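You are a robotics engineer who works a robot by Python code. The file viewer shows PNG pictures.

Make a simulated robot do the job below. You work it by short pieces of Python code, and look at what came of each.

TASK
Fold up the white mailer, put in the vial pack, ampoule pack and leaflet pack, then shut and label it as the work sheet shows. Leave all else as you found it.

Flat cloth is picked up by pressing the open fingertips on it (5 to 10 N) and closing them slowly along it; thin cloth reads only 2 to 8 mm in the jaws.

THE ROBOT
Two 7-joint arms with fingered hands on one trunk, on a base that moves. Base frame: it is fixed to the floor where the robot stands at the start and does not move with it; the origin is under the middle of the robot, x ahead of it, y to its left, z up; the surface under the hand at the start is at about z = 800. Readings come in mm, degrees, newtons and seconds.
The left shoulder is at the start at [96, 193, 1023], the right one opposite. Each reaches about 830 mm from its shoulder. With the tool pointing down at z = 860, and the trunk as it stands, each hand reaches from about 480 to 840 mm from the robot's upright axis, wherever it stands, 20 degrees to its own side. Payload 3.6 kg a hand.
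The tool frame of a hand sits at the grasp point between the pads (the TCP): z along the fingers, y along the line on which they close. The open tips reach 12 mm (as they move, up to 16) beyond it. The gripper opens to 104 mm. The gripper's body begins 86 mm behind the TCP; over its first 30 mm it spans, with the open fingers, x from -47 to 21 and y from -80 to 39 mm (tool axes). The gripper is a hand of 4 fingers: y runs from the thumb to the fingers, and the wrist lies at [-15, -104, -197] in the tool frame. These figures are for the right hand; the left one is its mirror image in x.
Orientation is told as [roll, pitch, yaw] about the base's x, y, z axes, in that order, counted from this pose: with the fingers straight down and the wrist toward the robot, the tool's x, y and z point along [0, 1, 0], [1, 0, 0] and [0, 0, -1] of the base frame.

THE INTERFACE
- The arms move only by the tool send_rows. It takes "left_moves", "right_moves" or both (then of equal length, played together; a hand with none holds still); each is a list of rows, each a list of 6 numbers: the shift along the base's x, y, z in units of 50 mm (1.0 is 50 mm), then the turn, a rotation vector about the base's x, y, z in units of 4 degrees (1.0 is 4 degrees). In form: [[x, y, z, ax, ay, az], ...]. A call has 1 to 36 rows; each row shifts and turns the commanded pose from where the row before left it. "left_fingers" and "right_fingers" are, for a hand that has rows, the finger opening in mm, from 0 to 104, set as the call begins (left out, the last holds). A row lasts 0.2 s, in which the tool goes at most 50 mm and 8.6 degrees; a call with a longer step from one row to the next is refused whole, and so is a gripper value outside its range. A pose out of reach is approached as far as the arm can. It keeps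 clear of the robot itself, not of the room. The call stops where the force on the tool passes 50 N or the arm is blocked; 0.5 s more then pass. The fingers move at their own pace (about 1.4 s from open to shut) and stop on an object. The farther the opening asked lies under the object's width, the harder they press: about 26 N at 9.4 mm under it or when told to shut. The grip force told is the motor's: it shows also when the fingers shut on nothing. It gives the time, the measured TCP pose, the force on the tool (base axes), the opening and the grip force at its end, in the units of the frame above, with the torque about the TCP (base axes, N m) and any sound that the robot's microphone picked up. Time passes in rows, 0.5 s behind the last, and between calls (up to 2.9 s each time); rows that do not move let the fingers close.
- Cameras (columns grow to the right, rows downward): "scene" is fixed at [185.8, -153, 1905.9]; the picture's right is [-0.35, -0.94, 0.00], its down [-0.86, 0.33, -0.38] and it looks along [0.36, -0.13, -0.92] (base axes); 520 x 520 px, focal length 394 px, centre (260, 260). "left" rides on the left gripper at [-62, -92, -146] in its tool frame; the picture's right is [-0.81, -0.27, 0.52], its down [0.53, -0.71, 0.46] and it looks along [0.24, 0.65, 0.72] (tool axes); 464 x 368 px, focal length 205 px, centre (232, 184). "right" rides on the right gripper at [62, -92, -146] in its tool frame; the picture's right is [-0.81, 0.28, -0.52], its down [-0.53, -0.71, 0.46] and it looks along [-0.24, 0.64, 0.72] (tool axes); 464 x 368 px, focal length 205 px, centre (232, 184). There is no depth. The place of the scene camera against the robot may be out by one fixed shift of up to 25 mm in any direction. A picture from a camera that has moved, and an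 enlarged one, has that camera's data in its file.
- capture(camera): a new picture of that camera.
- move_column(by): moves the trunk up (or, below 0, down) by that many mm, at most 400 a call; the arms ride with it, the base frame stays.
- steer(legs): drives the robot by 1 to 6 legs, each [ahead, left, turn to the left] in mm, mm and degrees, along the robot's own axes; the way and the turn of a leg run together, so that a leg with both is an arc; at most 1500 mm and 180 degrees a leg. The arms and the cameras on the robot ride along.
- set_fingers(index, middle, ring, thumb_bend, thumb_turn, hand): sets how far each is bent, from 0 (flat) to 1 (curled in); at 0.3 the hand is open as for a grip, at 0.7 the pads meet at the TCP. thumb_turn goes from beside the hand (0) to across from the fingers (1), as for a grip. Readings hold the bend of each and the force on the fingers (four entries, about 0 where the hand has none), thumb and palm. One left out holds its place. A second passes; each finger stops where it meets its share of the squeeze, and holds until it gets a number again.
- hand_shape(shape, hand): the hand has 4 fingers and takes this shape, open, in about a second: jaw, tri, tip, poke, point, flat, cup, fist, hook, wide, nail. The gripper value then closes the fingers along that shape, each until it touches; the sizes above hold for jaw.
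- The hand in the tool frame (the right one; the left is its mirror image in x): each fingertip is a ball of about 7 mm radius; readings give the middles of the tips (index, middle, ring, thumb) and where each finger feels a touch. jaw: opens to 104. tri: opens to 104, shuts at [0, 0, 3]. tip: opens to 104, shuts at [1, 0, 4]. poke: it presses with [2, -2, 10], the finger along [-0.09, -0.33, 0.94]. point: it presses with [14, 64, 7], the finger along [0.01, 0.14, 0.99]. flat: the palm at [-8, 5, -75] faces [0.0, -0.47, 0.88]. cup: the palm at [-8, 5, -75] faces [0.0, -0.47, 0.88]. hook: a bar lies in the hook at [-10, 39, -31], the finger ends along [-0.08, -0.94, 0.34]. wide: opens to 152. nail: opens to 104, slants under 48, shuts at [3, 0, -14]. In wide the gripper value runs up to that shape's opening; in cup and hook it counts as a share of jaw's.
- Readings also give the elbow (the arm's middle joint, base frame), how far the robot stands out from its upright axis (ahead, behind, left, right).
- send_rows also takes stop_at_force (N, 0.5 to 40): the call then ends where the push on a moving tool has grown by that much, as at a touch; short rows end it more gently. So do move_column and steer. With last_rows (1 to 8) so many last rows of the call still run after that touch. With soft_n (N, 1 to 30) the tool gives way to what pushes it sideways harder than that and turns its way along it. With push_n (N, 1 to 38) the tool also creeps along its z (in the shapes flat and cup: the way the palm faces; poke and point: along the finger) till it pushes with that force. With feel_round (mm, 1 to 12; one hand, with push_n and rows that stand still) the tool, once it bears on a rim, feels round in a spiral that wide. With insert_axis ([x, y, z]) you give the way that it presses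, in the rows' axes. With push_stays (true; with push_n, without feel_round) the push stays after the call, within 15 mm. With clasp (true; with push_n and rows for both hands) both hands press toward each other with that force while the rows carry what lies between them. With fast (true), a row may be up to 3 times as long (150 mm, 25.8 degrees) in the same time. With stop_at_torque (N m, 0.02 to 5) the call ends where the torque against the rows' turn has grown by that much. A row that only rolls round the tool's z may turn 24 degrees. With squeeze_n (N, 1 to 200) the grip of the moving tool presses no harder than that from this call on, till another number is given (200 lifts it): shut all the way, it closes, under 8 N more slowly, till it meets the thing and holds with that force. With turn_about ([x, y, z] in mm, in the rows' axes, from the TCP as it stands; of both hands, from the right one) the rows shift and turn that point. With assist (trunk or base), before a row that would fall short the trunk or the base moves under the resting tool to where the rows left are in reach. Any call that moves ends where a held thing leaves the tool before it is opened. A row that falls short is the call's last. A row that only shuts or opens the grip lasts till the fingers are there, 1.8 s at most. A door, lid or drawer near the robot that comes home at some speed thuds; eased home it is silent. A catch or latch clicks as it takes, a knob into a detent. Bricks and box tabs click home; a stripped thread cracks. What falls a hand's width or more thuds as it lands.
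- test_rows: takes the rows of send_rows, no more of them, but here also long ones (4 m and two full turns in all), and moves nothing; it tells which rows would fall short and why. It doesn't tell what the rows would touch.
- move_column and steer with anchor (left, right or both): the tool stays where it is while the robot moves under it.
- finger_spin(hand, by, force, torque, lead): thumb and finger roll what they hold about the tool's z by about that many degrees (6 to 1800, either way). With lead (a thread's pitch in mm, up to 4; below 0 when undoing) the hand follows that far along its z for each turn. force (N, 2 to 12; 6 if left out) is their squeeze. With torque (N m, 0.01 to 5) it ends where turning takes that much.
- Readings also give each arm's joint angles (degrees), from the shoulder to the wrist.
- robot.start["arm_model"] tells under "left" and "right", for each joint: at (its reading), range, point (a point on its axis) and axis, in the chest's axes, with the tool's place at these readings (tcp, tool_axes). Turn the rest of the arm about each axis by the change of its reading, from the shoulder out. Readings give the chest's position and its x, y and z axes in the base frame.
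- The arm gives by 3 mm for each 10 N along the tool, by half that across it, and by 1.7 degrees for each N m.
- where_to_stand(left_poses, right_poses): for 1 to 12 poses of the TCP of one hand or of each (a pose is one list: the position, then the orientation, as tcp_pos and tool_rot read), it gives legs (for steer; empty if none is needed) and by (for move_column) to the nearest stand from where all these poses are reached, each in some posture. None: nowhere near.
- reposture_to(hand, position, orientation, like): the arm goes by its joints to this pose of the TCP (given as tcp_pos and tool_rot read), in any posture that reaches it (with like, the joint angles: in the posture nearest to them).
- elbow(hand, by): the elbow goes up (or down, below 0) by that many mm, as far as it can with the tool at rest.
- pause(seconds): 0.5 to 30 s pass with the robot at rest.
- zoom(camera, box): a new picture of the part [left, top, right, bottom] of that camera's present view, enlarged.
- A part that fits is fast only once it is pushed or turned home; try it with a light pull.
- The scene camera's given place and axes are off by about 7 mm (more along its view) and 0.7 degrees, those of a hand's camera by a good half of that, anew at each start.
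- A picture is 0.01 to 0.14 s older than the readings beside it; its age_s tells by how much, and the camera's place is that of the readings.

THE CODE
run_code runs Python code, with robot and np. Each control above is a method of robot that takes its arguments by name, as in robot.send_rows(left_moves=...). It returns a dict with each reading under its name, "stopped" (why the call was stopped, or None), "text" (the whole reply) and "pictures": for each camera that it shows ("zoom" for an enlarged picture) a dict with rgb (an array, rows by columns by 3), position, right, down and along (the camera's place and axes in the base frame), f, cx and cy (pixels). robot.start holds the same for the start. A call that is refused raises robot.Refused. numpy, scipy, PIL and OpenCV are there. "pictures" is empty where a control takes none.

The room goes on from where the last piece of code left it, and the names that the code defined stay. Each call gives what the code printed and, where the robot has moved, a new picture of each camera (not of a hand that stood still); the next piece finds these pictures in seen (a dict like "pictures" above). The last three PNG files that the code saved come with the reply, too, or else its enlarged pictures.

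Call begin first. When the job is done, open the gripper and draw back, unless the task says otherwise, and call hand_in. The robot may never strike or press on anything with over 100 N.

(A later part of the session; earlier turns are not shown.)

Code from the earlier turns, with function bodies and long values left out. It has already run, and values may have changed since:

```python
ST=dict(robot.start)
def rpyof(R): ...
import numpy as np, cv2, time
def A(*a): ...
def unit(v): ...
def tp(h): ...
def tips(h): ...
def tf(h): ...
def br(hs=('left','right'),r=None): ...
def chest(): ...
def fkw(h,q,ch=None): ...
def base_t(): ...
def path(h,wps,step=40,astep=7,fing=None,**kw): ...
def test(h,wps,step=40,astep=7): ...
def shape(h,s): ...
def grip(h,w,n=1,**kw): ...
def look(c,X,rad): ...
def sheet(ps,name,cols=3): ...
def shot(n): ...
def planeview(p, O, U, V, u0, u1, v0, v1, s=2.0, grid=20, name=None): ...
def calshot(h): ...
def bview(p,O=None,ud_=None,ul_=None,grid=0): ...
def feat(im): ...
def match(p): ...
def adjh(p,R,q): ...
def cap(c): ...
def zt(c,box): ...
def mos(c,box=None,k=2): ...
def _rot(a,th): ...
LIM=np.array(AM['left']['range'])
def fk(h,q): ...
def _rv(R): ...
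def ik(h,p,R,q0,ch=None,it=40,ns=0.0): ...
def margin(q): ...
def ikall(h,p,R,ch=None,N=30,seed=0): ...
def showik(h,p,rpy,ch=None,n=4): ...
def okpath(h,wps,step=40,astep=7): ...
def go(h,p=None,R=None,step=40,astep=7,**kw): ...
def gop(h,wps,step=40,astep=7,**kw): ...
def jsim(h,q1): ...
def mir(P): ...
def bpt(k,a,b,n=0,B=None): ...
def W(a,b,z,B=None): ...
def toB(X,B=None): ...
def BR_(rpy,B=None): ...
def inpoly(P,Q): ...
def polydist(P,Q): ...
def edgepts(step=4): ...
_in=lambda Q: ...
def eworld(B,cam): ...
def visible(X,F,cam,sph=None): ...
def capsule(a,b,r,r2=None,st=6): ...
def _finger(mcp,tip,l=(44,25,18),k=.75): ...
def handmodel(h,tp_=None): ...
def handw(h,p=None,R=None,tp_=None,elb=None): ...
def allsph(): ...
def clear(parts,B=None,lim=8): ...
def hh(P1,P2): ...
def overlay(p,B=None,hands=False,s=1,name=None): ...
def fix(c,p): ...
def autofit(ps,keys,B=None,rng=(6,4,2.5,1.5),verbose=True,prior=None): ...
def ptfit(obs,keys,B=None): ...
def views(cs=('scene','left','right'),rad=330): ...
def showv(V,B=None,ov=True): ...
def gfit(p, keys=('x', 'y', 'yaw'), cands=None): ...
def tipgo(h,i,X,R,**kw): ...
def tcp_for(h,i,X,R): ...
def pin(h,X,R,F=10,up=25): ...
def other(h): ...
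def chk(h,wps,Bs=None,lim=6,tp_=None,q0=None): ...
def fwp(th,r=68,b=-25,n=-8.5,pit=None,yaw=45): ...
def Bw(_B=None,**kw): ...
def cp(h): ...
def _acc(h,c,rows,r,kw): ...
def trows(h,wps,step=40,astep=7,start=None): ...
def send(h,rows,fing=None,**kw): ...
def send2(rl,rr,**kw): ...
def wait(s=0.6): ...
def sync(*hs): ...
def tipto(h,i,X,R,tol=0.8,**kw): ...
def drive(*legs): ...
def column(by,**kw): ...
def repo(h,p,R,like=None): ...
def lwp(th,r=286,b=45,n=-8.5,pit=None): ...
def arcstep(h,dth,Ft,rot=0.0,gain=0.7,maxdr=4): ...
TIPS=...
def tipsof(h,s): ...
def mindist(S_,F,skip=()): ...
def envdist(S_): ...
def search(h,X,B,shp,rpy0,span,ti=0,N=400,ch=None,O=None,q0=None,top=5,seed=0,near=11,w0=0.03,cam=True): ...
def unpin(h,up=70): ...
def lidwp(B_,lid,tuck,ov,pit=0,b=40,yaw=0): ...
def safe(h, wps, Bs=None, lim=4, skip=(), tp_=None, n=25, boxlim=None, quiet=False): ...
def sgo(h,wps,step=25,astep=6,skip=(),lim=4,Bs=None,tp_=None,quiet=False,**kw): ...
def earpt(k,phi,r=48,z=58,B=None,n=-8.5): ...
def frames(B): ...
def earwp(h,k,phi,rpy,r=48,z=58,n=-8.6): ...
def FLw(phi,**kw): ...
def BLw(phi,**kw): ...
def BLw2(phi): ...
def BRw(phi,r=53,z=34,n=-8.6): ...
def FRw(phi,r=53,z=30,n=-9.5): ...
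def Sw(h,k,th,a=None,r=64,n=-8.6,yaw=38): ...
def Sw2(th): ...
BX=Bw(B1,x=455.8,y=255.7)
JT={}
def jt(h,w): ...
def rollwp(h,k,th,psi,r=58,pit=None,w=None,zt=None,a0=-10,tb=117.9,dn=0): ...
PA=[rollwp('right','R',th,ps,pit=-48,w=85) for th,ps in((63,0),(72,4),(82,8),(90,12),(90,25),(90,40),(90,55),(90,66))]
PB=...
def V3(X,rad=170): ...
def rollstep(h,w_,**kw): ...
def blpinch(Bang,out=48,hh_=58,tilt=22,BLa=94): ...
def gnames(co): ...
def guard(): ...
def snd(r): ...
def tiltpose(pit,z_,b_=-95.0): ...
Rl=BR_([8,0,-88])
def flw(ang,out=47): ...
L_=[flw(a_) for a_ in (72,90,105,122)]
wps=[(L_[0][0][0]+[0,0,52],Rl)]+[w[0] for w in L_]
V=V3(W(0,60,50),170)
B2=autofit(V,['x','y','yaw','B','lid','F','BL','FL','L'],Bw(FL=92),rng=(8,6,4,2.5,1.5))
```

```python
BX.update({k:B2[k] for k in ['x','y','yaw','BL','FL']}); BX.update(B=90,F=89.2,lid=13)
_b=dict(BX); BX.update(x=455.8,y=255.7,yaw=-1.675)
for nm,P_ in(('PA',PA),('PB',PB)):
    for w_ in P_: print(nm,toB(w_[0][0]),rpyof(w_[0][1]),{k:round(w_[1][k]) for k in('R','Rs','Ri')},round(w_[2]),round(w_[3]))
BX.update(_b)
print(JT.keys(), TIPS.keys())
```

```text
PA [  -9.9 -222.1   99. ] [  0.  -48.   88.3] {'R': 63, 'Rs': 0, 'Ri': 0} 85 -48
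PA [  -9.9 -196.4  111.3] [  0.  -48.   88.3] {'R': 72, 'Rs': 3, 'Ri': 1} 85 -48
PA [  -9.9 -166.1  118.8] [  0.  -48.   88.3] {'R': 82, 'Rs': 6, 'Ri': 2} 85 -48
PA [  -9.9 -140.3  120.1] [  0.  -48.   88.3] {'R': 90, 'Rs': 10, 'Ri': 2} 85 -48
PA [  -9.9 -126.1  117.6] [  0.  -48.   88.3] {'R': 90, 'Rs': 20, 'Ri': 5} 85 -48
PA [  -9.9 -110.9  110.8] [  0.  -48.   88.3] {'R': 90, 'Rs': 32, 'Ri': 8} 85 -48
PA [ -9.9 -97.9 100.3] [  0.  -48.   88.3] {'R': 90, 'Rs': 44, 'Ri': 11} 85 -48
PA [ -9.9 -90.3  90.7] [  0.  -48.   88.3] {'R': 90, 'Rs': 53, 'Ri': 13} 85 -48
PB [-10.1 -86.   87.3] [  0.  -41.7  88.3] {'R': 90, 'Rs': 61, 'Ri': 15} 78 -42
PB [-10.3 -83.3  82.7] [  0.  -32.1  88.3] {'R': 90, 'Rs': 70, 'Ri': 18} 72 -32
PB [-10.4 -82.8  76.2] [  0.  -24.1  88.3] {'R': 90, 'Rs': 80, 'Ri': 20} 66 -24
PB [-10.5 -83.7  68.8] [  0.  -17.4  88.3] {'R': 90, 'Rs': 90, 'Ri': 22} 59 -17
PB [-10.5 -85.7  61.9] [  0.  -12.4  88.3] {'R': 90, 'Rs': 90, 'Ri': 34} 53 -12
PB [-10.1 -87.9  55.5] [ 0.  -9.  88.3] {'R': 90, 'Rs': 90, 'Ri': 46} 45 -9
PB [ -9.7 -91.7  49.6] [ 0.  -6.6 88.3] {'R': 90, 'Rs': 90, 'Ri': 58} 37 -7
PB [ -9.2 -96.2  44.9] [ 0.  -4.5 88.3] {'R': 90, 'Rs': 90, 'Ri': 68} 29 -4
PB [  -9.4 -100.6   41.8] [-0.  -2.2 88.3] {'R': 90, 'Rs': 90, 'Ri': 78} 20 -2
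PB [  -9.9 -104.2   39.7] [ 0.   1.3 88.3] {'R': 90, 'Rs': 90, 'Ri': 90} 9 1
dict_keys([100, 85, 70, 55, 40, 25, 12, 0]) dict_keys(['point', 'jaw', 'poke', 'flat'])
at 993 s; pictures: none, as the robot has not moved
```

```python
print(LIM if np.size(LIM)<40 else LIM['left'])
def rollplan(h,k,th0=63):
    S=[(th0,0),(72,4),(82,8),(90,12),(90,25),(90,40),(90,55),(90,66)]
    P_=[rollwp(h,k,th,psi,pit=-48,w=85) for th,psi in S]
    P_+=[rollwp(h,k,90,psi,zt=z_) for psi,z_ in ((76,62),(88,62),(100,60),(112,58),(124,56),(136,53),(148,49))]
    return P_
_b=dict(BX)
for y_,yaw_ in ((150,0),(110,0),(150,15)):
    BX.update(x=495,y=y_,yaw=yaw_); P_=rollplan('left','L'); print('---',y_,yaw_)
    q=np.array(ST['left_joint angles'])
    for i in (0,3,7,10,14):
        w_=P_[i]; q,e=ik('left',w_[0][0],w_[0][1],q,ns=6); pts=fkw('left',q)[2]
        print(i,toB(w_[0][0]),round(w_[2]),round(w_[3]),'err%.0f'%e,q.round().astype(int),pts[3].round(),pts[5].round(),clear(handw('left',w_[0][0],w_[0][1],jt('left',w_[2]),pts[3]),w_[1],8))
BX.update(_b)
```

```text
[[ -66.  170.]
 [ -23.  147.]
 [-147.  147.]
 [   2.  144.]
 [-164.  164.]
 [-115.  115.]
 [-172.  172.]]
--- 150 0
0 [ -9.9 222.1  99. ] 85 -48 err2 [ 107   30  -24   14  114 -113  -96] [ 241.  460. 1000.] [497. 588. 956.] {'index-Li': -1.2, 'middle-Li': 0.2, 'ring-Li': 0.9}
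3 [ -9.9 140.3 120.1] 85 -48 err0 [ 92  29 -17  49 118 -98 -77] [218. 457. 932.] [500. 507. 976.] {'index-Li': 0.3, 'middle-Li': 0.2, 'ring-Li': 3.4}
7 [-9.9 90.3 90.7] 85 -48 err0 [ 87  25 -19  55 116 -92 -77] [214. 439. 907.] [500. 457. 947.] {'index-Li': 0.3, 'middle-Li': 0.2, 'ring-Li': 4.4, 'thumb-L': 3.3}
10 [-10.4  82.   78.6] 64 -20 err0 [ 95  28 -33  65 101 -90 -64] [228. 449. 943.] [ 500.  399. 1029.] {'index-Li': -0.4, 'middle-Li': 0.2, 'ring-Li': 4.6, 'thumb-FL': 4.9, 'thumb-L': -1.1}
14 [-9.8 89.2 50.8] 39 6 err0 [104  27 -49  68  87 -93 -55] [247. 436. 976.] [ 500.  324. 1059.] {'index-Li': 1.6, 'middle-Li': 0.2, 'ring-Li': 4.4, 'thumb-FL': 3.8, 'thumb-L': -2.2, 'thumb-Ls': 7.7, 'wrist-WL': 1.7}
--- 110 0
0 [ -9.9 222.1  99. ] 85 -48 err0 [  96   31  -20   36  119 -104  -85] [223. 465. 952.] [500. 549. 955.] {'index-Li': -1.2, 'middle-Li': 0.2, 'ring-Li': 0.9}
3 [ -9.9 140.3 120.1] 85 -48 err0 [ 90  27 -20  56 119 -92 -74] [217. 449. 921.] [500. 467. 976.] {'index-Li': 0.3, 'middle-Li': 0.2, 'ring-Li': 3.4}
7 [-9.9 90.3 90.7] 85 -48 err0 [ 86  23 -22  59 116 -86 -75] [215. 427. 899.] [500. 417. 947.] {'index-Li': 0.3, 'middle-Li': 0.2, 'ring-Li': 4.4, 'thumb-L': 3.3}
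10 [-10.4  82.   78.6] 64 -20 err0 [ 96  26 -37  67 100 -86 -61] [234. 435. 942.] [ 500.  359. 1029.] {'index-Li': -0.4, 'middle-Li': 0.2, 'ring-Li': 4.6, 'thumb-FL': 4.9, 'thumb-L': -1.1}
14 [-9.8 89.2 50.8] 39 6 err0 [105  23 -52  68  86 -90 -52] [256. 416. 979.] [ 500.  284. 1059.] {'index-Li': 1.6, 'middle-Li': 0.2, 'ring-Li': 4.4, 'thumb-FL': 3.8, 'thumb-L': -2.2, 'thumb-Ls': 7.7, 'wrist-WL': 1.7}
--- 150 15
0 [ -9.9 222.1  99. ] 85 -48 err0 [ 65  44  -5  78 125 -82 -70] [110. 531. 881.] [386. 575. 955.] {'index-Li': -1.2, 'middle-Li': 0.2, 'ring-Li': 0.9}
3 [ -9.9 140.3 120.1] 85 -48 err0 [ 70  38 -10  85 118 -73 -62] [137. 504. 874.] [408. 496. 976.] {'index-Li': 0.3, 'middle-Li': 0.2, 'ring-Li': 3.4}
7 [-9.9 90.3 90.7] 85 -48 err0 [ 70  32 -14  85 113 -69 -64] [147. 476. 857.] [421. 448. 947.] {'index-Li': 0.3, 'middle-Li': 0.2, 'ring-Li': 4.4, 'thumb-L': 3.3}
10 [-10.4  82.   78.6] 64 -20 err0 [ 86  37 -32  88  95 -75 -44] [187. 490. 917.] [ 435.  392. 1029.] {'index-Li': -0.4, 'middle-Li': 0.2, 'ring-Li': 4.6, 'thumb-FL': 4.9, 'thumb-L': -1.1}
14 [-9.8 89.2 50.8] 39 6 err0 [100  33 -49  84  83 -87 -34] [226. 466. 961.] [ 455.  319. 1059.] {'index-Li': 1.6, 'middle-Li': 0.2, 'ring-Li': 4.4, 'thumb-FL': 3.8, 'thumb-L': -2.2, 'thumb-Ls': 7.7, 'wrist-WL': 1.7}
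at 993 s; pictures: none, as the robot has not moved
```

```python
ptl=tipsof('left','point') if 'point' in TIPS else None
print(ptl)
_f=ST['left_fingertips']; ST['left_fingertips']=np.array(ptl).tolist()
SL=[Sw('left','L',0,a=-64,n=-22)]+[Sw('left','L',th,a=np.interp(th,[0,20,60],[-64,-62,-45])) for th in (0,8,16,26,38,50,62,74,84,90)]
pre=(SL[0][0][0]+A(-45,10,0),SL[0][0][1]); hi=(pre[0]+A(-20,0,120),pre[1])
print(hi[0],pre[0],rpyof(pre[1]))
mid=(W(-70,120,150),BR_([0,-25,-60]))
print(safe('left',[mid,hi,pre]+[s[0] for s in SL],Bs=[BX]*3+[s[1] for s in SL],tp_=ptl,skip=('index-box',)))
chk('left',[mid,hi,pre]+[s[0] for s in SL],[BX]*3+[s[1] for s in SL],tp_=ptl)
ST['left_fingertips']=_f
```

```text
[[-13.5  63.2   0. ]
 [ 10.2  -7.3 -54. ]
 [ 24.5 -10.8 -59. ]
 [-19.   32.5 -27. ]]
[314.5 465.6 840.5] [334.5 465.6 720.5] [ -0.  -70.  -26.3]
left near: {'index-env': (0, 5), 'index-box': (-6, 7), 'ring-env': (7, 8)} q_end [ 44  34  22  88 108 -80 -70]
False
0 err0 [ 61  63  -2 106 109 -70 -36] elb [ 60. 593. 946.] {} (105, 'index', 'palm')
1 err0 [ 14  15  42 110 127 -57 -86] elb [-113.  413.  774.] {} (220, 'index', 'index')
2 err0 [  23   10   39   84  127  -70 -105] elb [-67. 390. 758.] {} (217, 'index', 'index')
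3 err0 [  30   10   37   80  123  -68 -106] elb [-30. 388. 755.] {'index-L': 4.9} (186, 'index', 'index')
4 err0 [  30   10   38   83  121  -67 -103] elb [-32. 386. 755.] {'index-L': -5.8} (183, 'index', 'index')
5 err0 [ 31  12  38  84 120 -69 -99] elb [-28. 396. 757.] {'index-L': -5.9, 'index-table': -0.3} (181, 'index', 'index')
6 err0 [ 31  14  37  84 119 -70 -96] elb [-24. 406. 760.] {'index-L': -5.3, 'index-table': 5.5} (179, 'index', 'index')
7 err0 [ 33  16  36  84 118 -72 -92] elb [-17. 419. 764.] {'index-L': -6.1, 'index-Ls': 3.2} (173, 'index', 'index')
8 err0 [ 34  20  35  85 116 -73 -87] elb [ -9. 436. 772.] {'index-L': -3.7, 'index-Ls': -0.1, 'index-Li': 3.8} (165, 'index', 'index')
9 err0 [ 36  24  32  86 114 -73 -82] elb [ -1. 455. 781.] {'index-L': -1.1, 'index-Ls': 1.6, 'index-Li': 4.1} (156, 'index', 'index')
10 err0 [ 38  27  29  87 112 -75 -77] elb [ 10. 471. 791.] {'index-L': 0.2, 'index-Ls': 4.5} (145, 'index', 'index')
11 err0 [ 40  31  26  88 110 -77 -74] elb [ 19. 486. 802.] {'index-L': 0.2} (135, 'index', 'index')
12 err0 [ 42  33  23  88 109 -78 -71] elb [ 28. 496. 811.] {'index-L': 0.2} (125, 'index', 'index')
13 err0 [ 43  35  21  88 109 -79 -70] elb [ 34. 502. 816.] {'index-FL': 4.7, 'index-L': 0.2} (119, 'index', 'index')
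at 993 s; pictures: none, as the robot has not moved
```

```python
r=sgo('left',[mid],lim=3)
shape('left','point'); print(ST['left_fingertips'])
SL=[Sw('left','L',0,a=-65,n=-24)]+[Sw('left','L',th,a=np.interp(th,[0,10,22,60],[-65,-65,-62,-45])) for th in (0,8,16,26,38,50,62,74,84,90)]
pre=(SL[0][0][0]+A(-45,10,0),SL[0][0][1]); hi=(pre[0]+A(-20,0,120),pre[1])
r=sgo('left',[hi,pre],lim=3); br('left')
r=go('left',*SL[0][0],step=8,stop_at_force=4); br('left'); print(r['stopped'],toB(tips('left'))[0],tips('left')[0])
sheet([look('left',W(-65,173,0),90),look('scene',W(-65,173,0),120)],'s.png',2)
```

```text
left near: {} q_end [ 62  65  -4 106 110 -68 -37]
[[-13.9, 64.0, -0.4], [10.2, -7.4, -52.2], [24.4, -10.9, -57.8], [-19.2, 32.9, -25.4]]
left near: {} q_end [  26    8   44   83  122  -74 -103]
t=1000.5 stopped=None
  !left joints allow a turn about the tool's z of: [100.0, -110.0]
  !stops so far: 1, the hardest at 51 N
 l p=[335.1 463.6 716.5] rpy=[  0.7 -70.  -27.3] F=[-0.7  0.4  0. ] w=0.0 g=0.0 elb=[-62. 392. 758.] ff=[0.0, 0.0, 0.0, 0.1, 0.0, 0.0] q=[  24   10   39   82  126  -71 -106]
t=1002.8 stopped=None
  !left joints allow a turn about the tool's z of: [100.0, -110.0]
  !stops so far: 1, the hardest at 51 N
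 l p=[378.5 456.1 718.8] rpy=[  0.6 -69.9 -27.2] F=[0.3 0.7 0.5] w=0.0 g=0.0 elb=[-31. 391. 756.] ff=[0.1, 0.0, 0.1, 0.0, 0.1, 0.1] q=[  30   11   36   79  124  -69 -106]
None [-65.4 173.  -24.5] [391.5 433.9 777.4]
at 1003 s; pictures: scene, left, s.png
```

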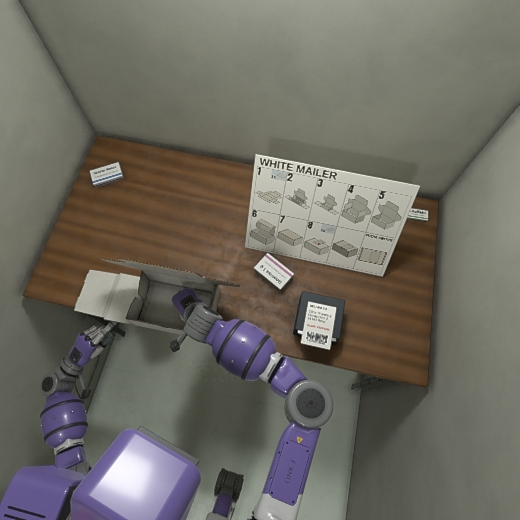

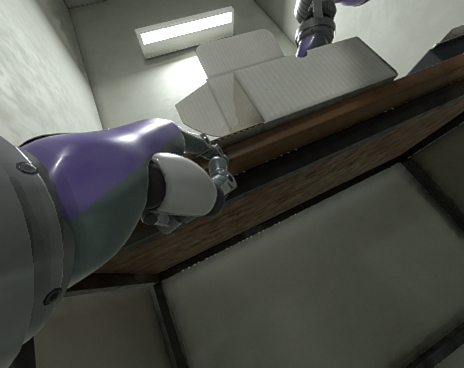

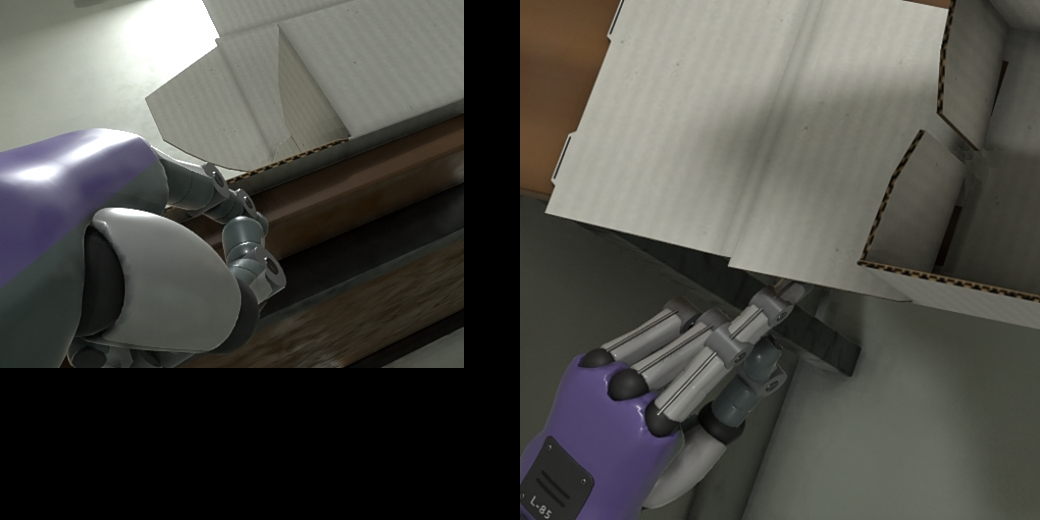

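```python
for i in (2,4,6):
    r=gop('left',[s[0] for s in SL[i-1:i+1]],step=6,astep=3,stop_at_force=7)
    print(SL[i][1]['L'],tf('left'),ST['left_finger forces'],r['stopped'],'R',tf('right'))
    if r['stopped']: break
V=V3(W(0,130,50),170)
B2=autofit(V,['x','y','yaw','L','Ls','Li','FL','BL'],Bw(L=52),rng=(10,8,6,4,2.5,1.5))
showv(V,B2)
```

```text
8 [ 0.3 -0.3 -0.6] [0.9, 0.0, 0.0, 0.0, 0.0, 0.1] None R [-0.3 -1.3 18.8]
26 [-1.1 -0.2 -2. ] [2.1, 0.0, 0.0, 0.1, 0.0, 0.0] None R [-0.7 -0.1 19.9]
50 [-0.4  1.3 -1.8] [2.1, 0.0, 0.0, 0.0, 0.0, 0.0] None R [-1.1 -1.2 19.7]
fit {'x': 461.1, 'y': 263.1, 'yaw': 1.7, 'L': 51.0, 'Ls': -3.9, 'Li': 0.4, 'FL': 93.1, 'BL': 95.8} n 824 med 0.37
at 1008 s; pictures: scene, left, v0.png, v1.png, v2.png
```

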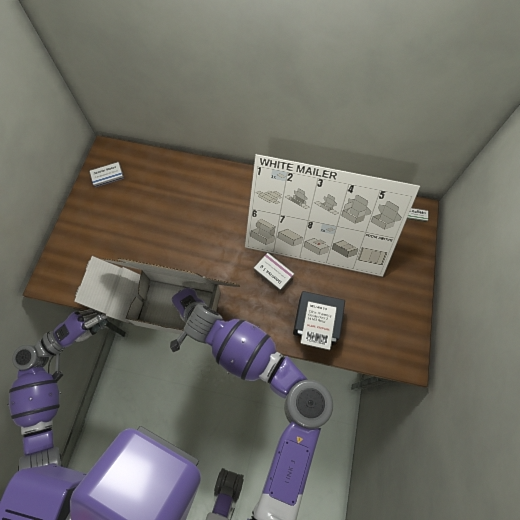

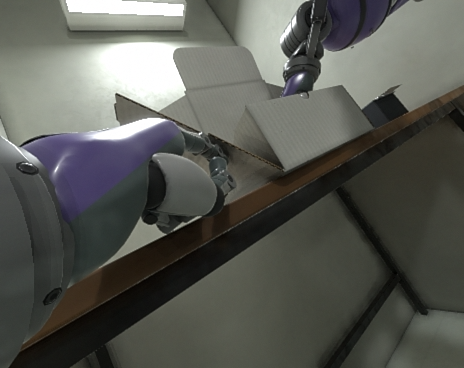

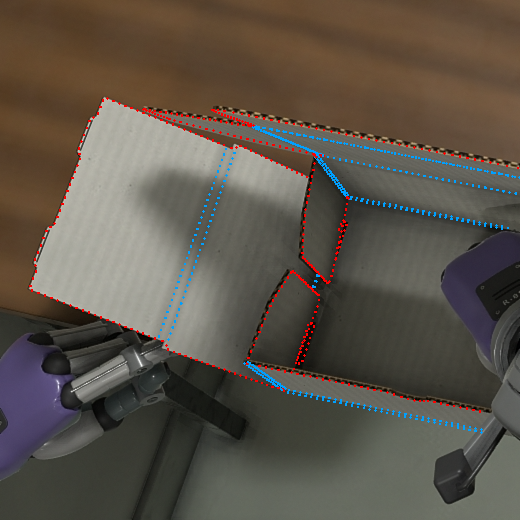

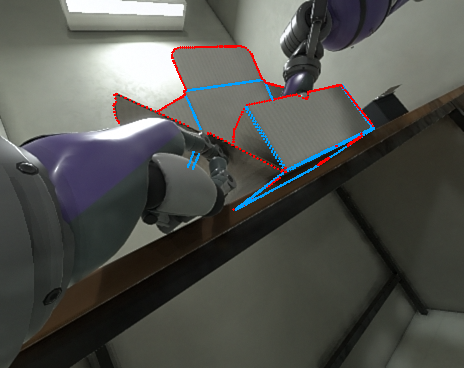

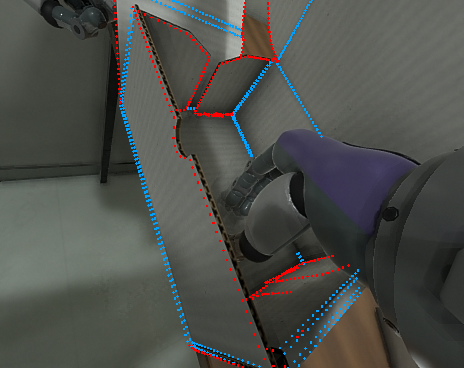

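```python
BX.update({k:B2[k] for k in ['x','y','yaw','BL','FL']})
def wingpose(lid,tilt=25,a=240,b=152,B=None,sb=1):
    B=Bw(lid=lid,B=90) if B is None else B
    k='WL' if sb>0 else 'WR'
    X=bpt(k,a,sb*b,0,B); ua=unit(bpt(k,a+1,sb*b,0,B)-X); ub=unit(bpt(k,a,sb*(b+1),0,B)-X); un=unit(bpt(k,a,sb*b,1,B)-X)
    z=-ub*np.cos(np.radians(tilt))-ua*np.sin(np.radians(tilt)); y=-un
    return (X,np.c_[np.cross(y,z),y,z]),B
BX['L']=27
WP=[wingpose(l_) for l_ in (13,0,-13,-26,-38)]
print([rpyof(w[0][1]) for w in WP])
p0,Rw=WP[0][0]; prew=(p0-Rw[:,2]*55,Rw)
back=Sw('left','L',24,a=-60,n=-22)[0]; out1=(back[0]+A(-60,20,0),back[1]); out2=(out1[0]+A(-20,20,170),BR_([-25,-35,-25]))
chk('left',[out1,out2,prew]+[w[0] for w in WP],[BX]*3+[w[1] for w in WP],tp_=jt('left',36),lim=10)
```

```text
[array([-65. , -13. ,   1.7]), array([-65. ,  -0. ,   1.7]), array([-65. ,  13. ,   1.7]), array([-65. ,  26. ,   1.7]), array([-65. ,  38. ,   1.7])]
0 err0 [ 23  18  40  85 126 -75 -96] elb [-66. 431. 772.] {} (247, 'index', 'index')
1 err0 [  9  54  48 106 123 -67 -36] elb [-85. 579. 902.] {'wrist-wall': 17.2, 'fore-wall': 17.2} (263, 'index', 'index')
2 err0 [ 85  65 -33  69 135 -57  -3] elb [ 99. 591. 987.] {} (213, 'thumb', 'index')
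3 err0 [ 81  63 -33  77 131 -48   1] elb [ 99. 585. 969.] {} (159, 'thumb', 'index')
4 err0 [ 93  59 -41  68 123 -58  15] elb [134. 572. 987.] {} (166, 'thumb', 'index')
5 err0 [104  51 -47  54 117 -70  24] elb [ 174.  546. 1007.] {} (172, 'thumb', 'index')
6 err0 [117  39 -52  27 111 -84  23] elb [ 226.  495. 1044.] {} (179, 'thumb', 'palm')
7 err87 [139  14 -50   2  92 -96   1] elb [ 263.  371. 1155.] {} (184, 'thumb', 'index')
at 1008 s; pictures: none, as the robot has not moved
```

```python
for tilt in (5,-5):
    WP=[wingpose(l_,tilt=tilt) for l_ in (13,0,-13,-26,-36)]
    p0,Rw=WP[0][0]; prew=(p0-Rw[:,2]*50,Rw)
    out2=(out1[0]+A(0,-10,190),BR_([-30,-35,-15]))
    chk('left',[out1,out2,prew]+[w[0] for w in WP],[BX]*3+[w[1] for w in WP],tp_=jt('left',36),lim=10)
```

```text
0 err0 [ 23  18  40  85 126 -75 -96] elb [-66. 431. 772.] {} (247, 'index', 'index')
1 err0 [  7  54  48 115 117 -54 -22] elb [-91. 581. 907.] {} (234, 'index', 'index')
2 err0 [ 81  55 -29  54 151 -66 -11] elb [125. 564. 950.] {} (206, 'thumb', 'index')
3 err0 [ 75  53 -24  66 145 -57  -7] elb [116. 558. 928.] {} (160, 'thumb', 'index')
4 err0 [ 82  53 -29  63 137 -59  10] elb [133. 556. 946.] {} (166, 'thumb', 'index')
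5 err0 [ 91  51 -35  55 129 -64  24] elb [157. 547. 965.] {} (172, 'thumb', 'index')
6 err0 [101  46 -41  44 123 -72  34] elb [188. 528. 988.] {} (179, 'thumb', 'palm')
7 err0 [110  39 -45  26 118 -81  37] elb [ 220.  497. 1016.] {} (183, 'thumb', 'index')
0 err0 [ 23  18  40  85 126 -75 -96] elb [-66. 431. 772.] {} (247, 'index', 'index')
1 err0 [  7  54  48 115 117 -54 -22] elb [-91. 581. 907.] {} (234, 'index', 'index')
2 err0 [ 80  48 -22  45 150 -73 -11] elb [144. 539. 929.] {} (204, 'thumb', 'index')
3 err0 [ 72  46 -15  61 145 -63  -6] elb [129. 533. 902.] {} (160, 'thumb', 'index')
4 err0 [ 77  47 -19  60 137 -61  11] elb [137. 537. 917.] {} (166, 'thumb', 'index')
5 err0 [ 83  48 -24  57 130 -62  26] elb [151. 538. 935.] {} (173, 'thumb', 'palm')
6 err0 [ 91  46 -30  50 124 -67  39] elb [171. 531. 956.] {} (179, 'thumb', 'index')
7 err0 [ 97  44 -34  42 119 -72  46] elb [191. 519. 974.] {} (181, 'ring', 'index')
at 1008 s; pictures: none, as the robot has not moved
```

```python
r=gop('left',[SL[5][0],SL[4][0],back,out1],step=12); br('left')
V=V3(W(0,130,80),200)
B2=autofit(V,['x','y','yaw','L','Ls','Li','lid','B','WL'],Bw(L=27),rng=(10,8,6,4,2.5,1.5))
BX.update({k:B2[k] for k in ['x','y','yaw','L','lid','B']})
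WP=[wingpose(l_,tilt=3,b=118) for l_ in (BX['lid']+BX['B']-90,0,-13,-26,-36)]
p0,Rw=WP[0][0]; prew=(p0-Rw[:,2]*80,Rw)
r=sgo('left',[out2],lim=5); shape('left','jaw'); grip('left',40,1)
print(safe('left',[prew,WP[0][0]],lim=3))
```

```text
t=1010.4 stopped=None
  !left joints allow a turn about the tool's z of: [110.0, -110.0]
  !stops so far: 1, the hardest at 51 N
 l p=[322.6 482.1 749.4] rpy=[  0.1 -67.  -34.6] F=[-0.2  0.5  0.5] w=0.0 g=0.1 elb=[-70. 433. 774.] ff=[0.0, 0.0, 0.0, 0.1, 0.0, 0.0] q=[ 23  19  39  84 128 -74 -98]
fit {'x': 461.7, 'y': 263.2, 'yaw': 1.8, 'L': 24.2, 'Ls': -20.7, 'Li': 18.6, 'lid': 12.3, 'B': 90.5, 'WL': 0.5} n 822 med 0.28
left near: {} q_end [ 10  52  47 115 114 -57 -20]
left near: {'index-box': (10, 0)} q_end [ 69  41  -5  72 125 -59   4]
True
at 1016 s; pictures: scene, left, 1670_zoom.png
```

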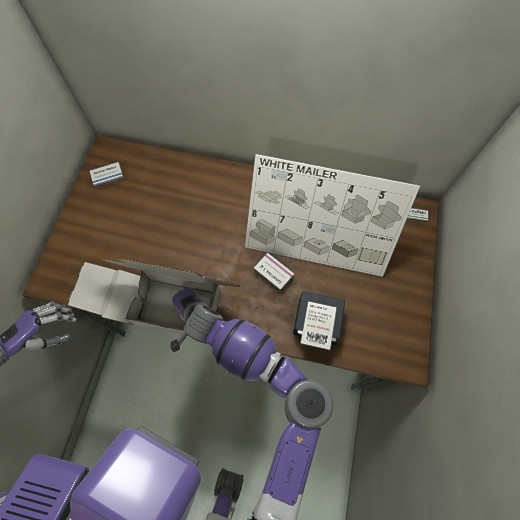

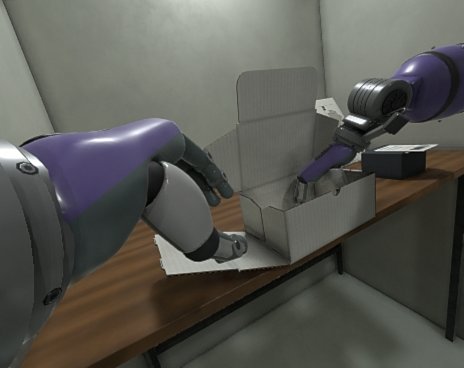

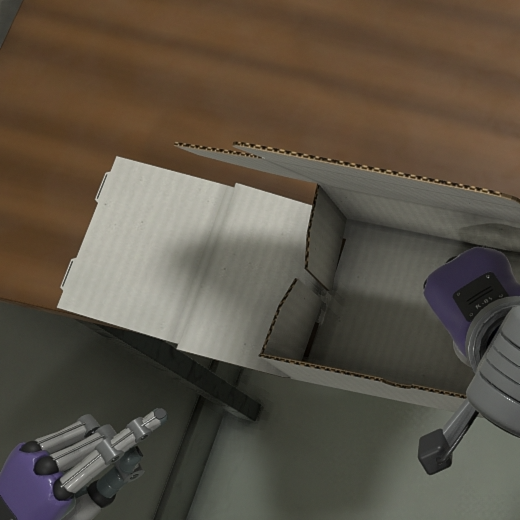

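```python
r=sgo('left',[(prew[0]+A(-60,15,0),prew[1]),prew],lim=4)
r=go('left',*WP[0][0],step=12,stop_at_force=4); br('left'); print(r['stopped'])
print(toB(tips('left')))
r=grip('left',0,2,squeeze_n=10); br('left'); sync('left')
V=V3(W(40,100,130),170); showv(V,BX)
```

```text
left near: {'wrist-env': (5, 0), 'fore-env': (5, 0)} q_end [ 76  44  -3  54 127 -73  -1]
t=1022.4 stopped=None
  !left joints allow a turn about the tool's z of: [50.0, -110.0]
  !stops so far: 1, the hardest at 51 N
 l p=[508.7 380.6 969.2] rpy=[-86.9 -12.9   1.7] F=[ 0.2 -0.2  0.6] w=40.9 g=0.0 elb=[123. 536. 894.] ff=[0.0, 0.0, 0.0, 0.1, 0.0, 0.0] q=[ 70  46 -12  72 133 -56   1]
None
[[ 75.8 111.5 179.8]
 [ 79.6 113.  161.9]
 [ 84.3 117.1 147. ]
 [ 23.4 113.2 161.5]]
t=1025.1 stopped=None
  !left joints allow a turn about the tool's z of: [50.0, -110.0]
  !stops so far: 1, the hardest at 51 N
 l p=[508.8 380.5 969.5] rpy=[-86.9 -13.    1.7] F=[ 0.5 -0.   0.4] w=0.2 g=10.0 elb=[123. 536. 894.] ff=[4.8, 3.2, 2.1, 0.0, 9.1, 0.0] q=[ 70  46 -12  73 133 -56   1]
at 1026 s; pictures: scene, left, v0.png, v1.png, v2.png
```

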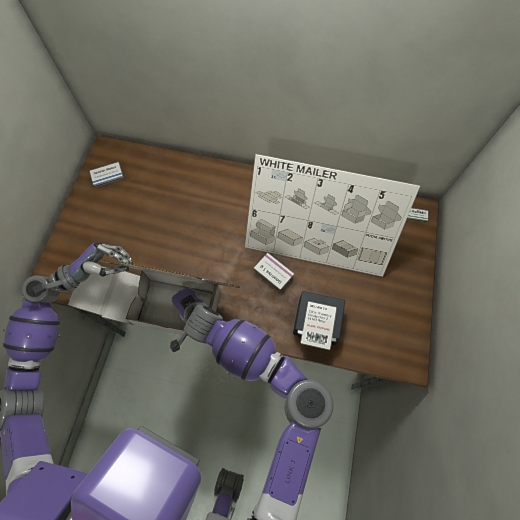

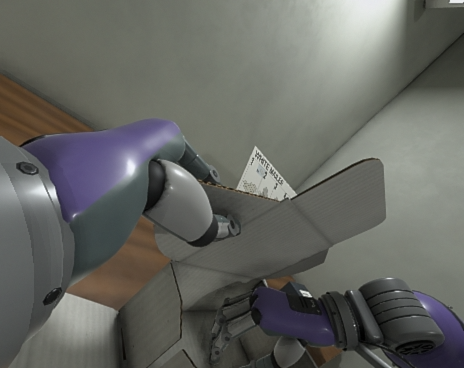

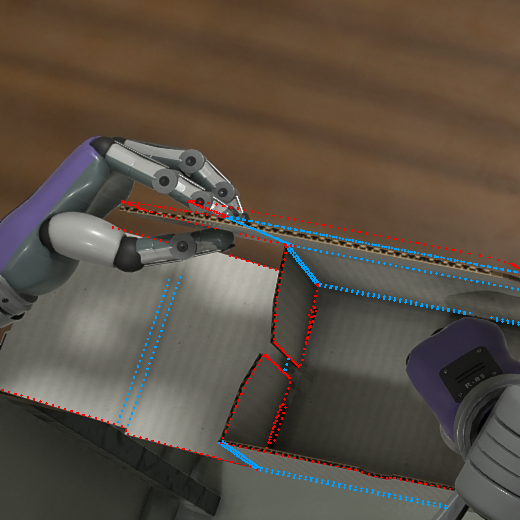

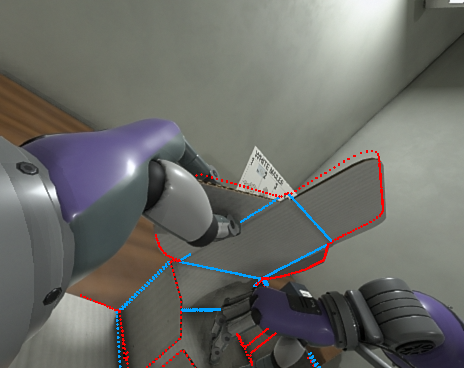

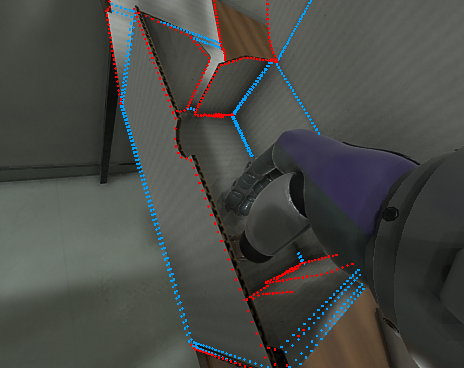

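```python
arc=[wingpose(l_,tilt=3,b=118) for l_ in np.arange(8,-39,-5.5)]
for i in range(0,len(arc),3):
    r=gop('left',[w[0] for w in arc[i:i+3]],step=8,astep=3,stop_at_force=8); print(arc[min(i+2,len(arc)-1)][1]['lid'],tf('left'),r['stopped'],ST['left_joint angles'])
    if r['stopped']: break
V=V3(W(60,60,130),200)
B2=autofit(V,['x','y','yaw','lid','B','WL','tuck'],Bw(lid=-35),rng=(10,8,6,4,2.5,1.5)); showv(V,B2)
```

```text
-3.0 [ 0.7 -3.5 -1.3] None [78.6, 48.9, -22.1, 68.8, 127.2, -56.0, 20.0]
-19.5 [ 1.8 -4.9  1.6] None [90.7, 48.5, -33.6, 59.8, 122.8, -61.8, 36.0]
-36.0 [ 2.6 -3.2  4.5] None [102.2, 42.9, -40.9, 44.5, 117.0, -72.4, 47.2]
fit {'x': 461.6, 'y': 263.0, 'yaw': 1.9, 'lid': -21.1, 'B': 85.1, 'WL': 1.1, 'tuck': 0.9} n 960 med 0.35
at 1031 s; pictures: scene, left, v0.png, v1.png, v2.png
```

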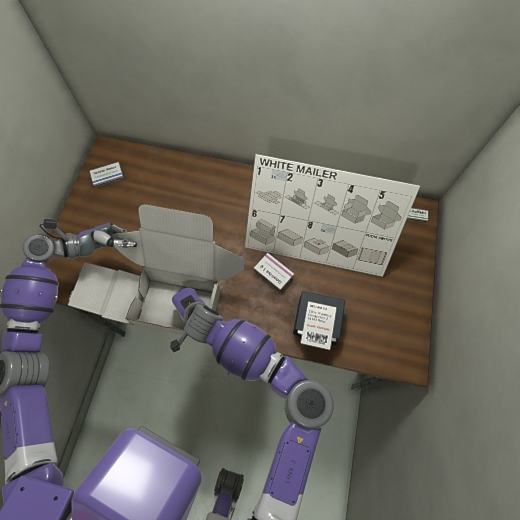

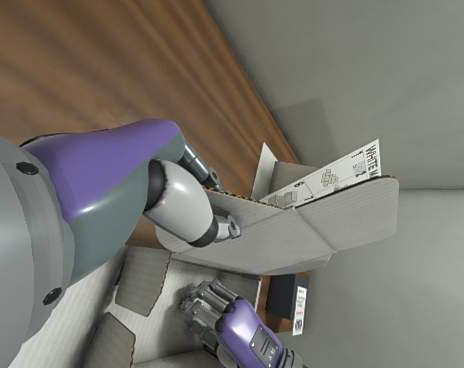

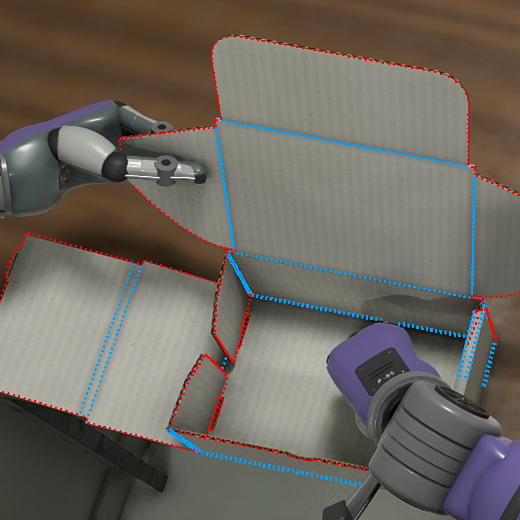

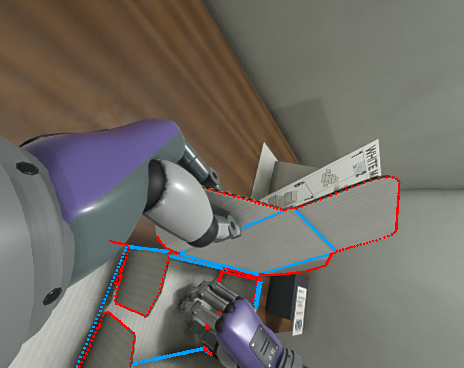

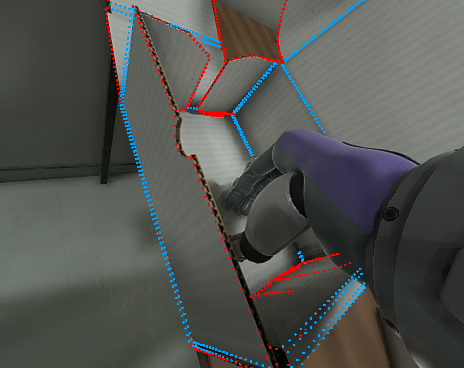

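```python
def flatof(k,X,B):
    R,t=frames(B)[k]; return R.T@(X-t)
p_,R_=tp('left'); fl=flatof('WL',p_,B2); print(fl)
Rrel=frames(B2)['WL'][0].T@R_
def held(k,B,fl,Rrel):
    R,t=frames(B)[k]; return t+R@fl,R@Rrel
seq=[held('WL',Bw(B=b_,lid=l_),fl,Rrel) for b_,l_ in ((87,-25),(89,-30),(90.5,-36))]
chk('left',seq,[Bw(B=b_,lid=l_) for b_,l_ in ((87,-25),(89,-30),(90.5,-36))])
r=gop('left',seq,step=5,astep=2,stop_at_force=8); print(tf('left'),r['stopped'])
V=V3(W(60,60,130),200)
B2=autofit(V,['x','y','yaw','lid','B','WL','tuck'],Bw(lid=-35,B=89),rng=(10,8,6,4,2.5,1.5))
```

```text
[239.6 118.4  -5.6]
0 err0 [104  41 -41  40 116 -76  47] elb [208. 505. 991.] {'index-WL': -1.2, 'middle-WL': -1.9, 'ring-WL': -2.1, 'thumb-WL': -2.8} (152, 'ring', 'index')
1 err0 [105  40 -41  38 115 -78  49] elb [213. 501. 996.] {'index-WL': -1.2, 'middle-WL': -1.9, 'ring-WL': -2.1, 'thumb-WL': -2.8} (151, 'ring', 'index')
2 err0 [108  38 -42  31 113 -81  50] elb [ 224.  489. 1007.] {'index-WL': -1.2, 'middle-WL': -1.9, 'ring-WL': -2.1, 'thumb-WL': -2.8} (150, 'ring', 'index')
[ 3.2 -2.2  4.4] None
fit {'x': 461.9, 'y': 263.2, 'yaw': 1.9, 'lid': -23.3, 'B': 85.2, 'WL': 2.4, 'tuck': 0.2} n 924 med 0.42
at 1033 s; pictures: scene, left, 1703_zoom.png
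```

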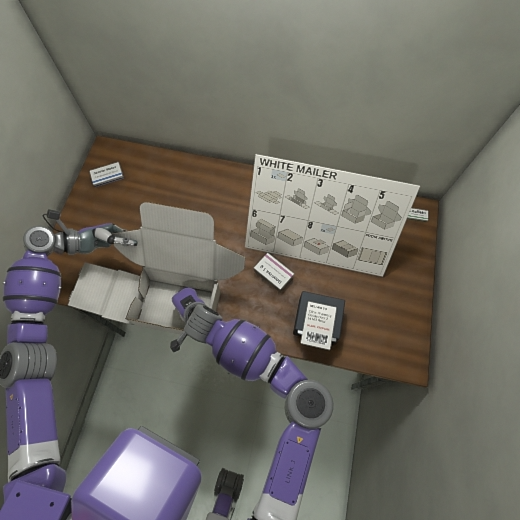

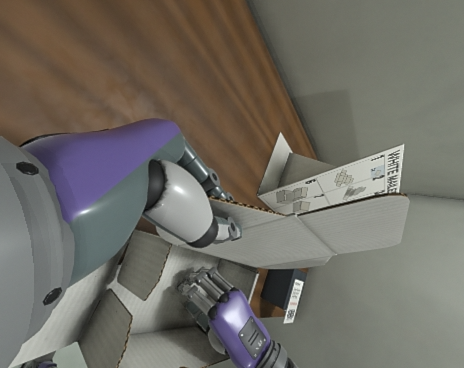

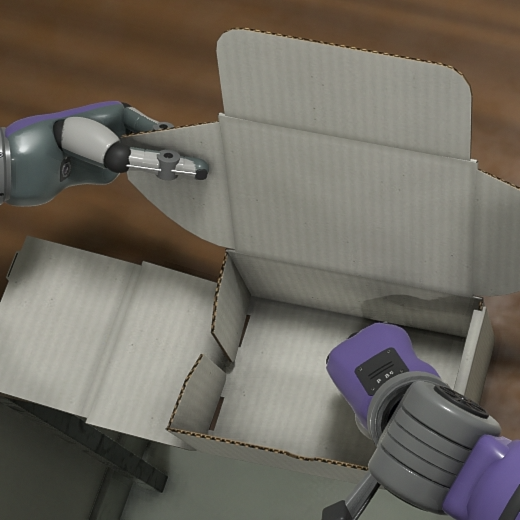

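```python
p_,R_=tp('left'); fl=flatof('WL',p_,B2); print(fl); fl[2]=-3
seq=[(held('WL',Bw(B=85.2,lid=l_),fl,Rrel)[0],R_) for l_ in (-28,-33,-38,-42)]
chk('left',seq[-1:],[Bw(B=85.2,lid=-42)])
r=gop('left',seq,step=5,astep=2,stop_at_force=8); print(tf('left'),r['stopped'])
V=V3(W(60,60,130),200)
B2=autofit(V,['x','y','yaw','lid','B','WL','tuck'],Bw(lid=-39,B=85),rng=(10,8,6,4,2.5,1.5))
```

```text
[238.9 117.7  -8. ]
0 err5 [118  28 -44   5 111 -85  37] elb [ 255.  442. 1045.] {'index-WL': -6.5, 'middle-WL': -2.2, 'ring-WL': 2.7, 'thumb-WL': 1.8} (158, 'ring', 'middle')
left hand would fall short: row 6 (row 6: the arm is stretched; short by 4.0 mm and 0.0 degrees; the last pose is in reach with the trunk moved by -50.0 mm; with assist the robot looks for a place from which the rows are in reach)
Traceback (most recent call last):
  File "code144", line 4, in <module>
    r=gop('left',seq,step=5,astep=2,stop_at_force=8); print(tf('left'),r['stopped'])
AssertionError: not in reach
at 1033 s; pictures: scene
```

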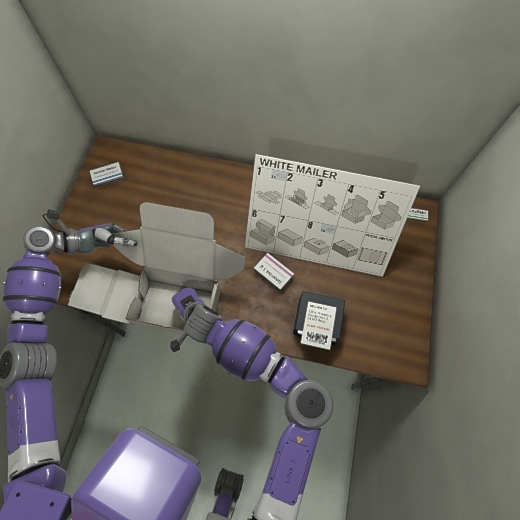

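```python
Rq=wingpose(-34,tilt=-2,b=118)[0][1]
seq=[(held('WL',Bw(B=85.2,lid=l_),fl,Rrel)[0],Rq) for l_ in (-30,-35,-40)]
chk('left',seq[-1:],[Bw(B=85.2,lid=-40)])
r=gop('left',seq,step=5,astep=3,stop_at_force=8); print(tf('left'),r['stopped'])
V=V3(W(60,60,130),200)
B2=autofit(V,['x','y','yaw','lid','B','WL','tuck'],Bw(lid=-37,B=85),rng=(10,8,6,4,2.5,1.5))
```

```text
0 err0 [101  39 -37  37 118 -71  42] elb [212. 495. 978.] {'index-WL': -7.3, 'middle-WL': -0.6, 'thumb-WL': 1.6} (158, 'ring', 'middle')
[ 1.  -0.1  4.7] None
fit {'x': 461.3, 'y': 263.2, 'yaw': 1.9, 'lid': -33.6, 'B': 84.5, 'WL': -5.8, 'tuck': 0.3} n 928 med 0.31
at 1035 s; pictures: scene, left, 1712_zoom.png
```

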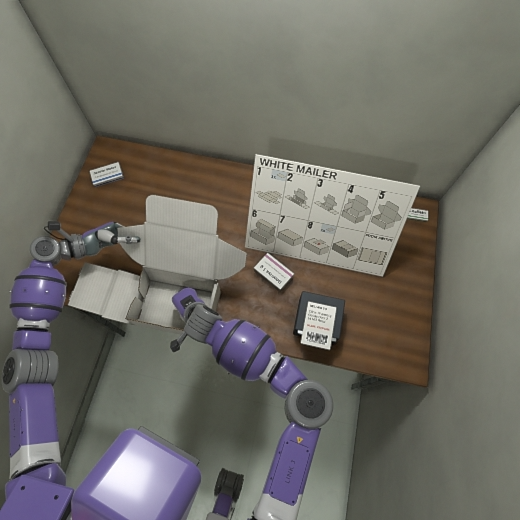

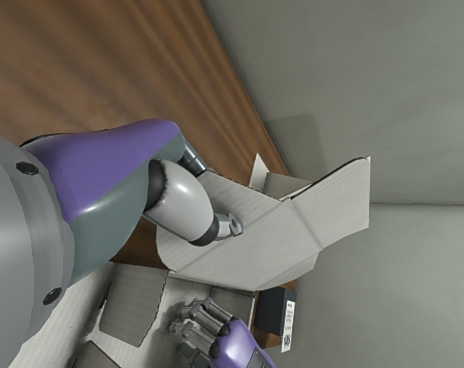

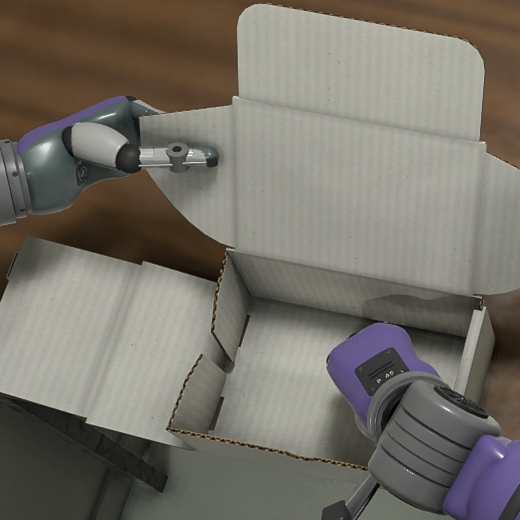

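```python
r=gop('left',[(held('WL',Bw(B=85.2,lid=-44),fl,Rrel)[0],Rq)],step=5); print(tf('left'))
r=gop('left',[(held('WL',Bw(B=85,lid=-30),fl,Rrel)[0],Rq),wingpose(0,tilt=0,b=118,B=Bw(B=85,lid=-18))[0]],step=6)
grip('left',44,2); sync('left')
w_=wingpose(0,tilt=0,b=118,B=Bw(B=85,lid=-12))[0]; r=go('left',*w_,step=8)
V=V3(W(60,60,130),200)
B2=autofit(V,['x','y','yaw','lid','B','WL','tuck'],Bw(lid=-12,B=85),rng=(10,8,6,4,2.5,1.5)); br('left'); showv(V,B2)
```

```text
[ 0.5 -0.4  5.1]
fit {'x': 461.4, 'y': 263.6, 'yaw': 1.9, 'lid': -14.7, 'B': 84.8, 'WL': -0.8, 'tuck': 2.6} n 909 med 0.27
t=1040.9 stopped=None
  !left joints allow a turn about the tool's z of: [50.0, -50.0]
  !stops so far: 1, the hardest at 51 N
 l p=[560.9 385.  969.5] rpy=[-90.1  17.1   1.9] F=[-0.   0.6  0.1] w=42.0 g=0.0 elb=[171. 529. 948.] ff=[0.0, 0.0, 0.0, 0.1, 0.0, 0.1] q=[ 88  46 -30  58 123 -61  33]
at 1041 s; pictures: scene, left, v0.png, v1.png, v2.png
```

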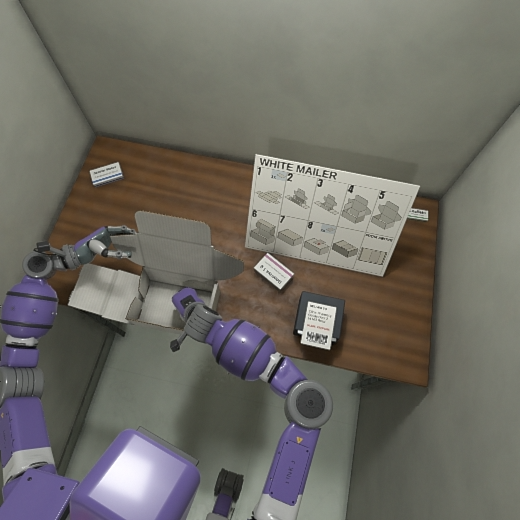

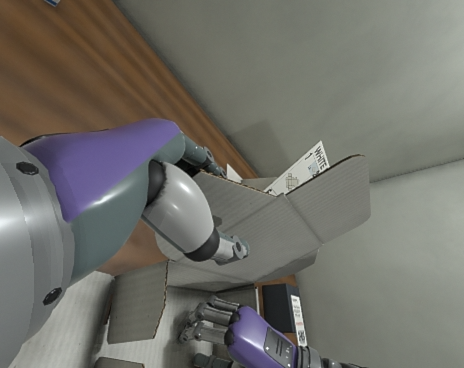

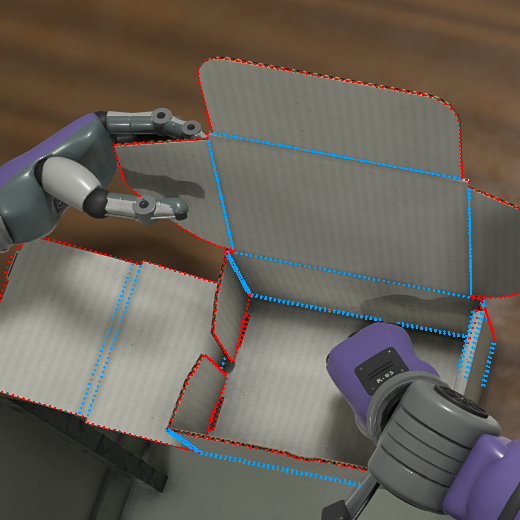

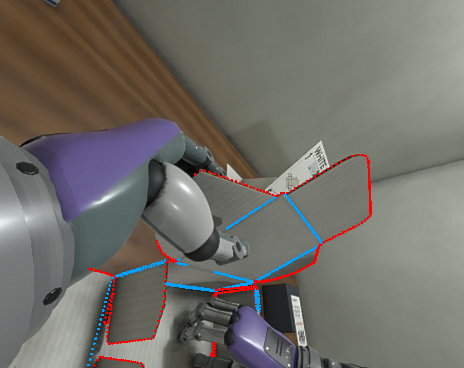

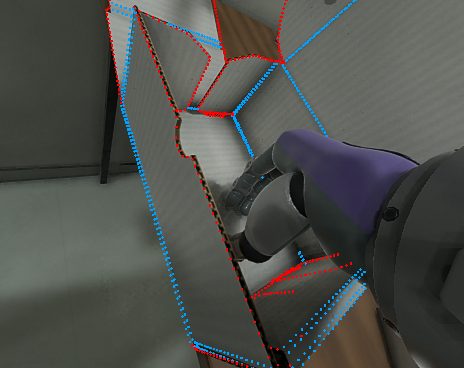

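```python
BX.update({k:B2[k] for k in ['x','y','yaw','lid','B','WL','tuck']})
p_,R_=tp('left')
wA,bA=blpinch(84.8,BLa=95,tilt=12); RA=wA[1]
wps=[(p_-R_[:,2]*74,R_),(W(20,185,175),BR_([-55,5,-15])),(W(10,140,150),BR_([-10,-15,-60])),(wA[0]-RA[:,2]*52,RA)]
r=sgo('left',wps,lim=4); br('left')
V=V3(W(30,90,60),150)
B2=autofit(V,['x','y','yaw','lid','B','BL','FL','L'],BX,rng=(6,4,2.5,1.5)); showv(V,B2)
```

```text
left near: {'index-box': (-1, 1), 'middle-box': (1, 1), 'ring-box': (10, 1)} q_end [ 98  51 -40  86  95 -84 -61]
Traceback (most recent call last):
  File "code147", line 5, in <module>
    r=sgo('left',wps,lim=4); br('left')
  File "code66", line 23, in sgo
    assert safe(h,wps,Bs,lim,skip,tp_,quiet=quiet),'too near'
           ~~~~^^^^^^^^^^^^^^^^^^^^^^^^^^^^^^^^^^^
AssertionError: too near
at 1041 s; pictures: none, as the robot has not moved
```

```python
wps=[(p_-R_[:,2]*76,R_),(W(10,194,175),BR_([-85,5,-5])),(W(-5,160,165),BR_([-45,-5,-25])),(W(0,125,145),BR_([-5,-10,-65])),(wA[0]-RA[:,2]*52,RA)]
r=sgo('left',wps,lim=4); br('left')
V=V3(W(30,90,60),150)
B2=autofit(V,['x','y','yaw','lid','B','BL','FL','L'],BX,rng=(6,4,2.5,1.5)); showv(V,B2)
```

```text
left near: {'index-box': (5, 1), 'middle-box': (5, 1), 'ring-box': (11, 1)} q_end [ 96  50 -36  86  93 -86 -61]
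t=1047.4 stopped=None
  !left joints allow a turn about the tool's z of: [120.0, -130.0]
  !stops so far: 1, the hardest at 51 N
 l p=[471.6 365.3 916.8] rpy=[ 15.8  -1.1 -83.2] F=[ 0.9 -0.8  0.4] w=42.0 g=0.2 elb=[169. 541. 982.] ff=[0.0, 0.0, 0.1, 0.0, 0.0, 0.1] q=[ 97  50 -37  86  94 -86 -60]
fit {'x': 462.1, 'y': 263.6, 'yaw': 2.0, 'lid': -14.3, 'B': 84.8, 'BL': 95.6, 'FL': 92.3, 'L': 21.9} n 777 med 0.33
at 1047 s; pictures: scene, left, v0.png, v1.png, v2.png
```

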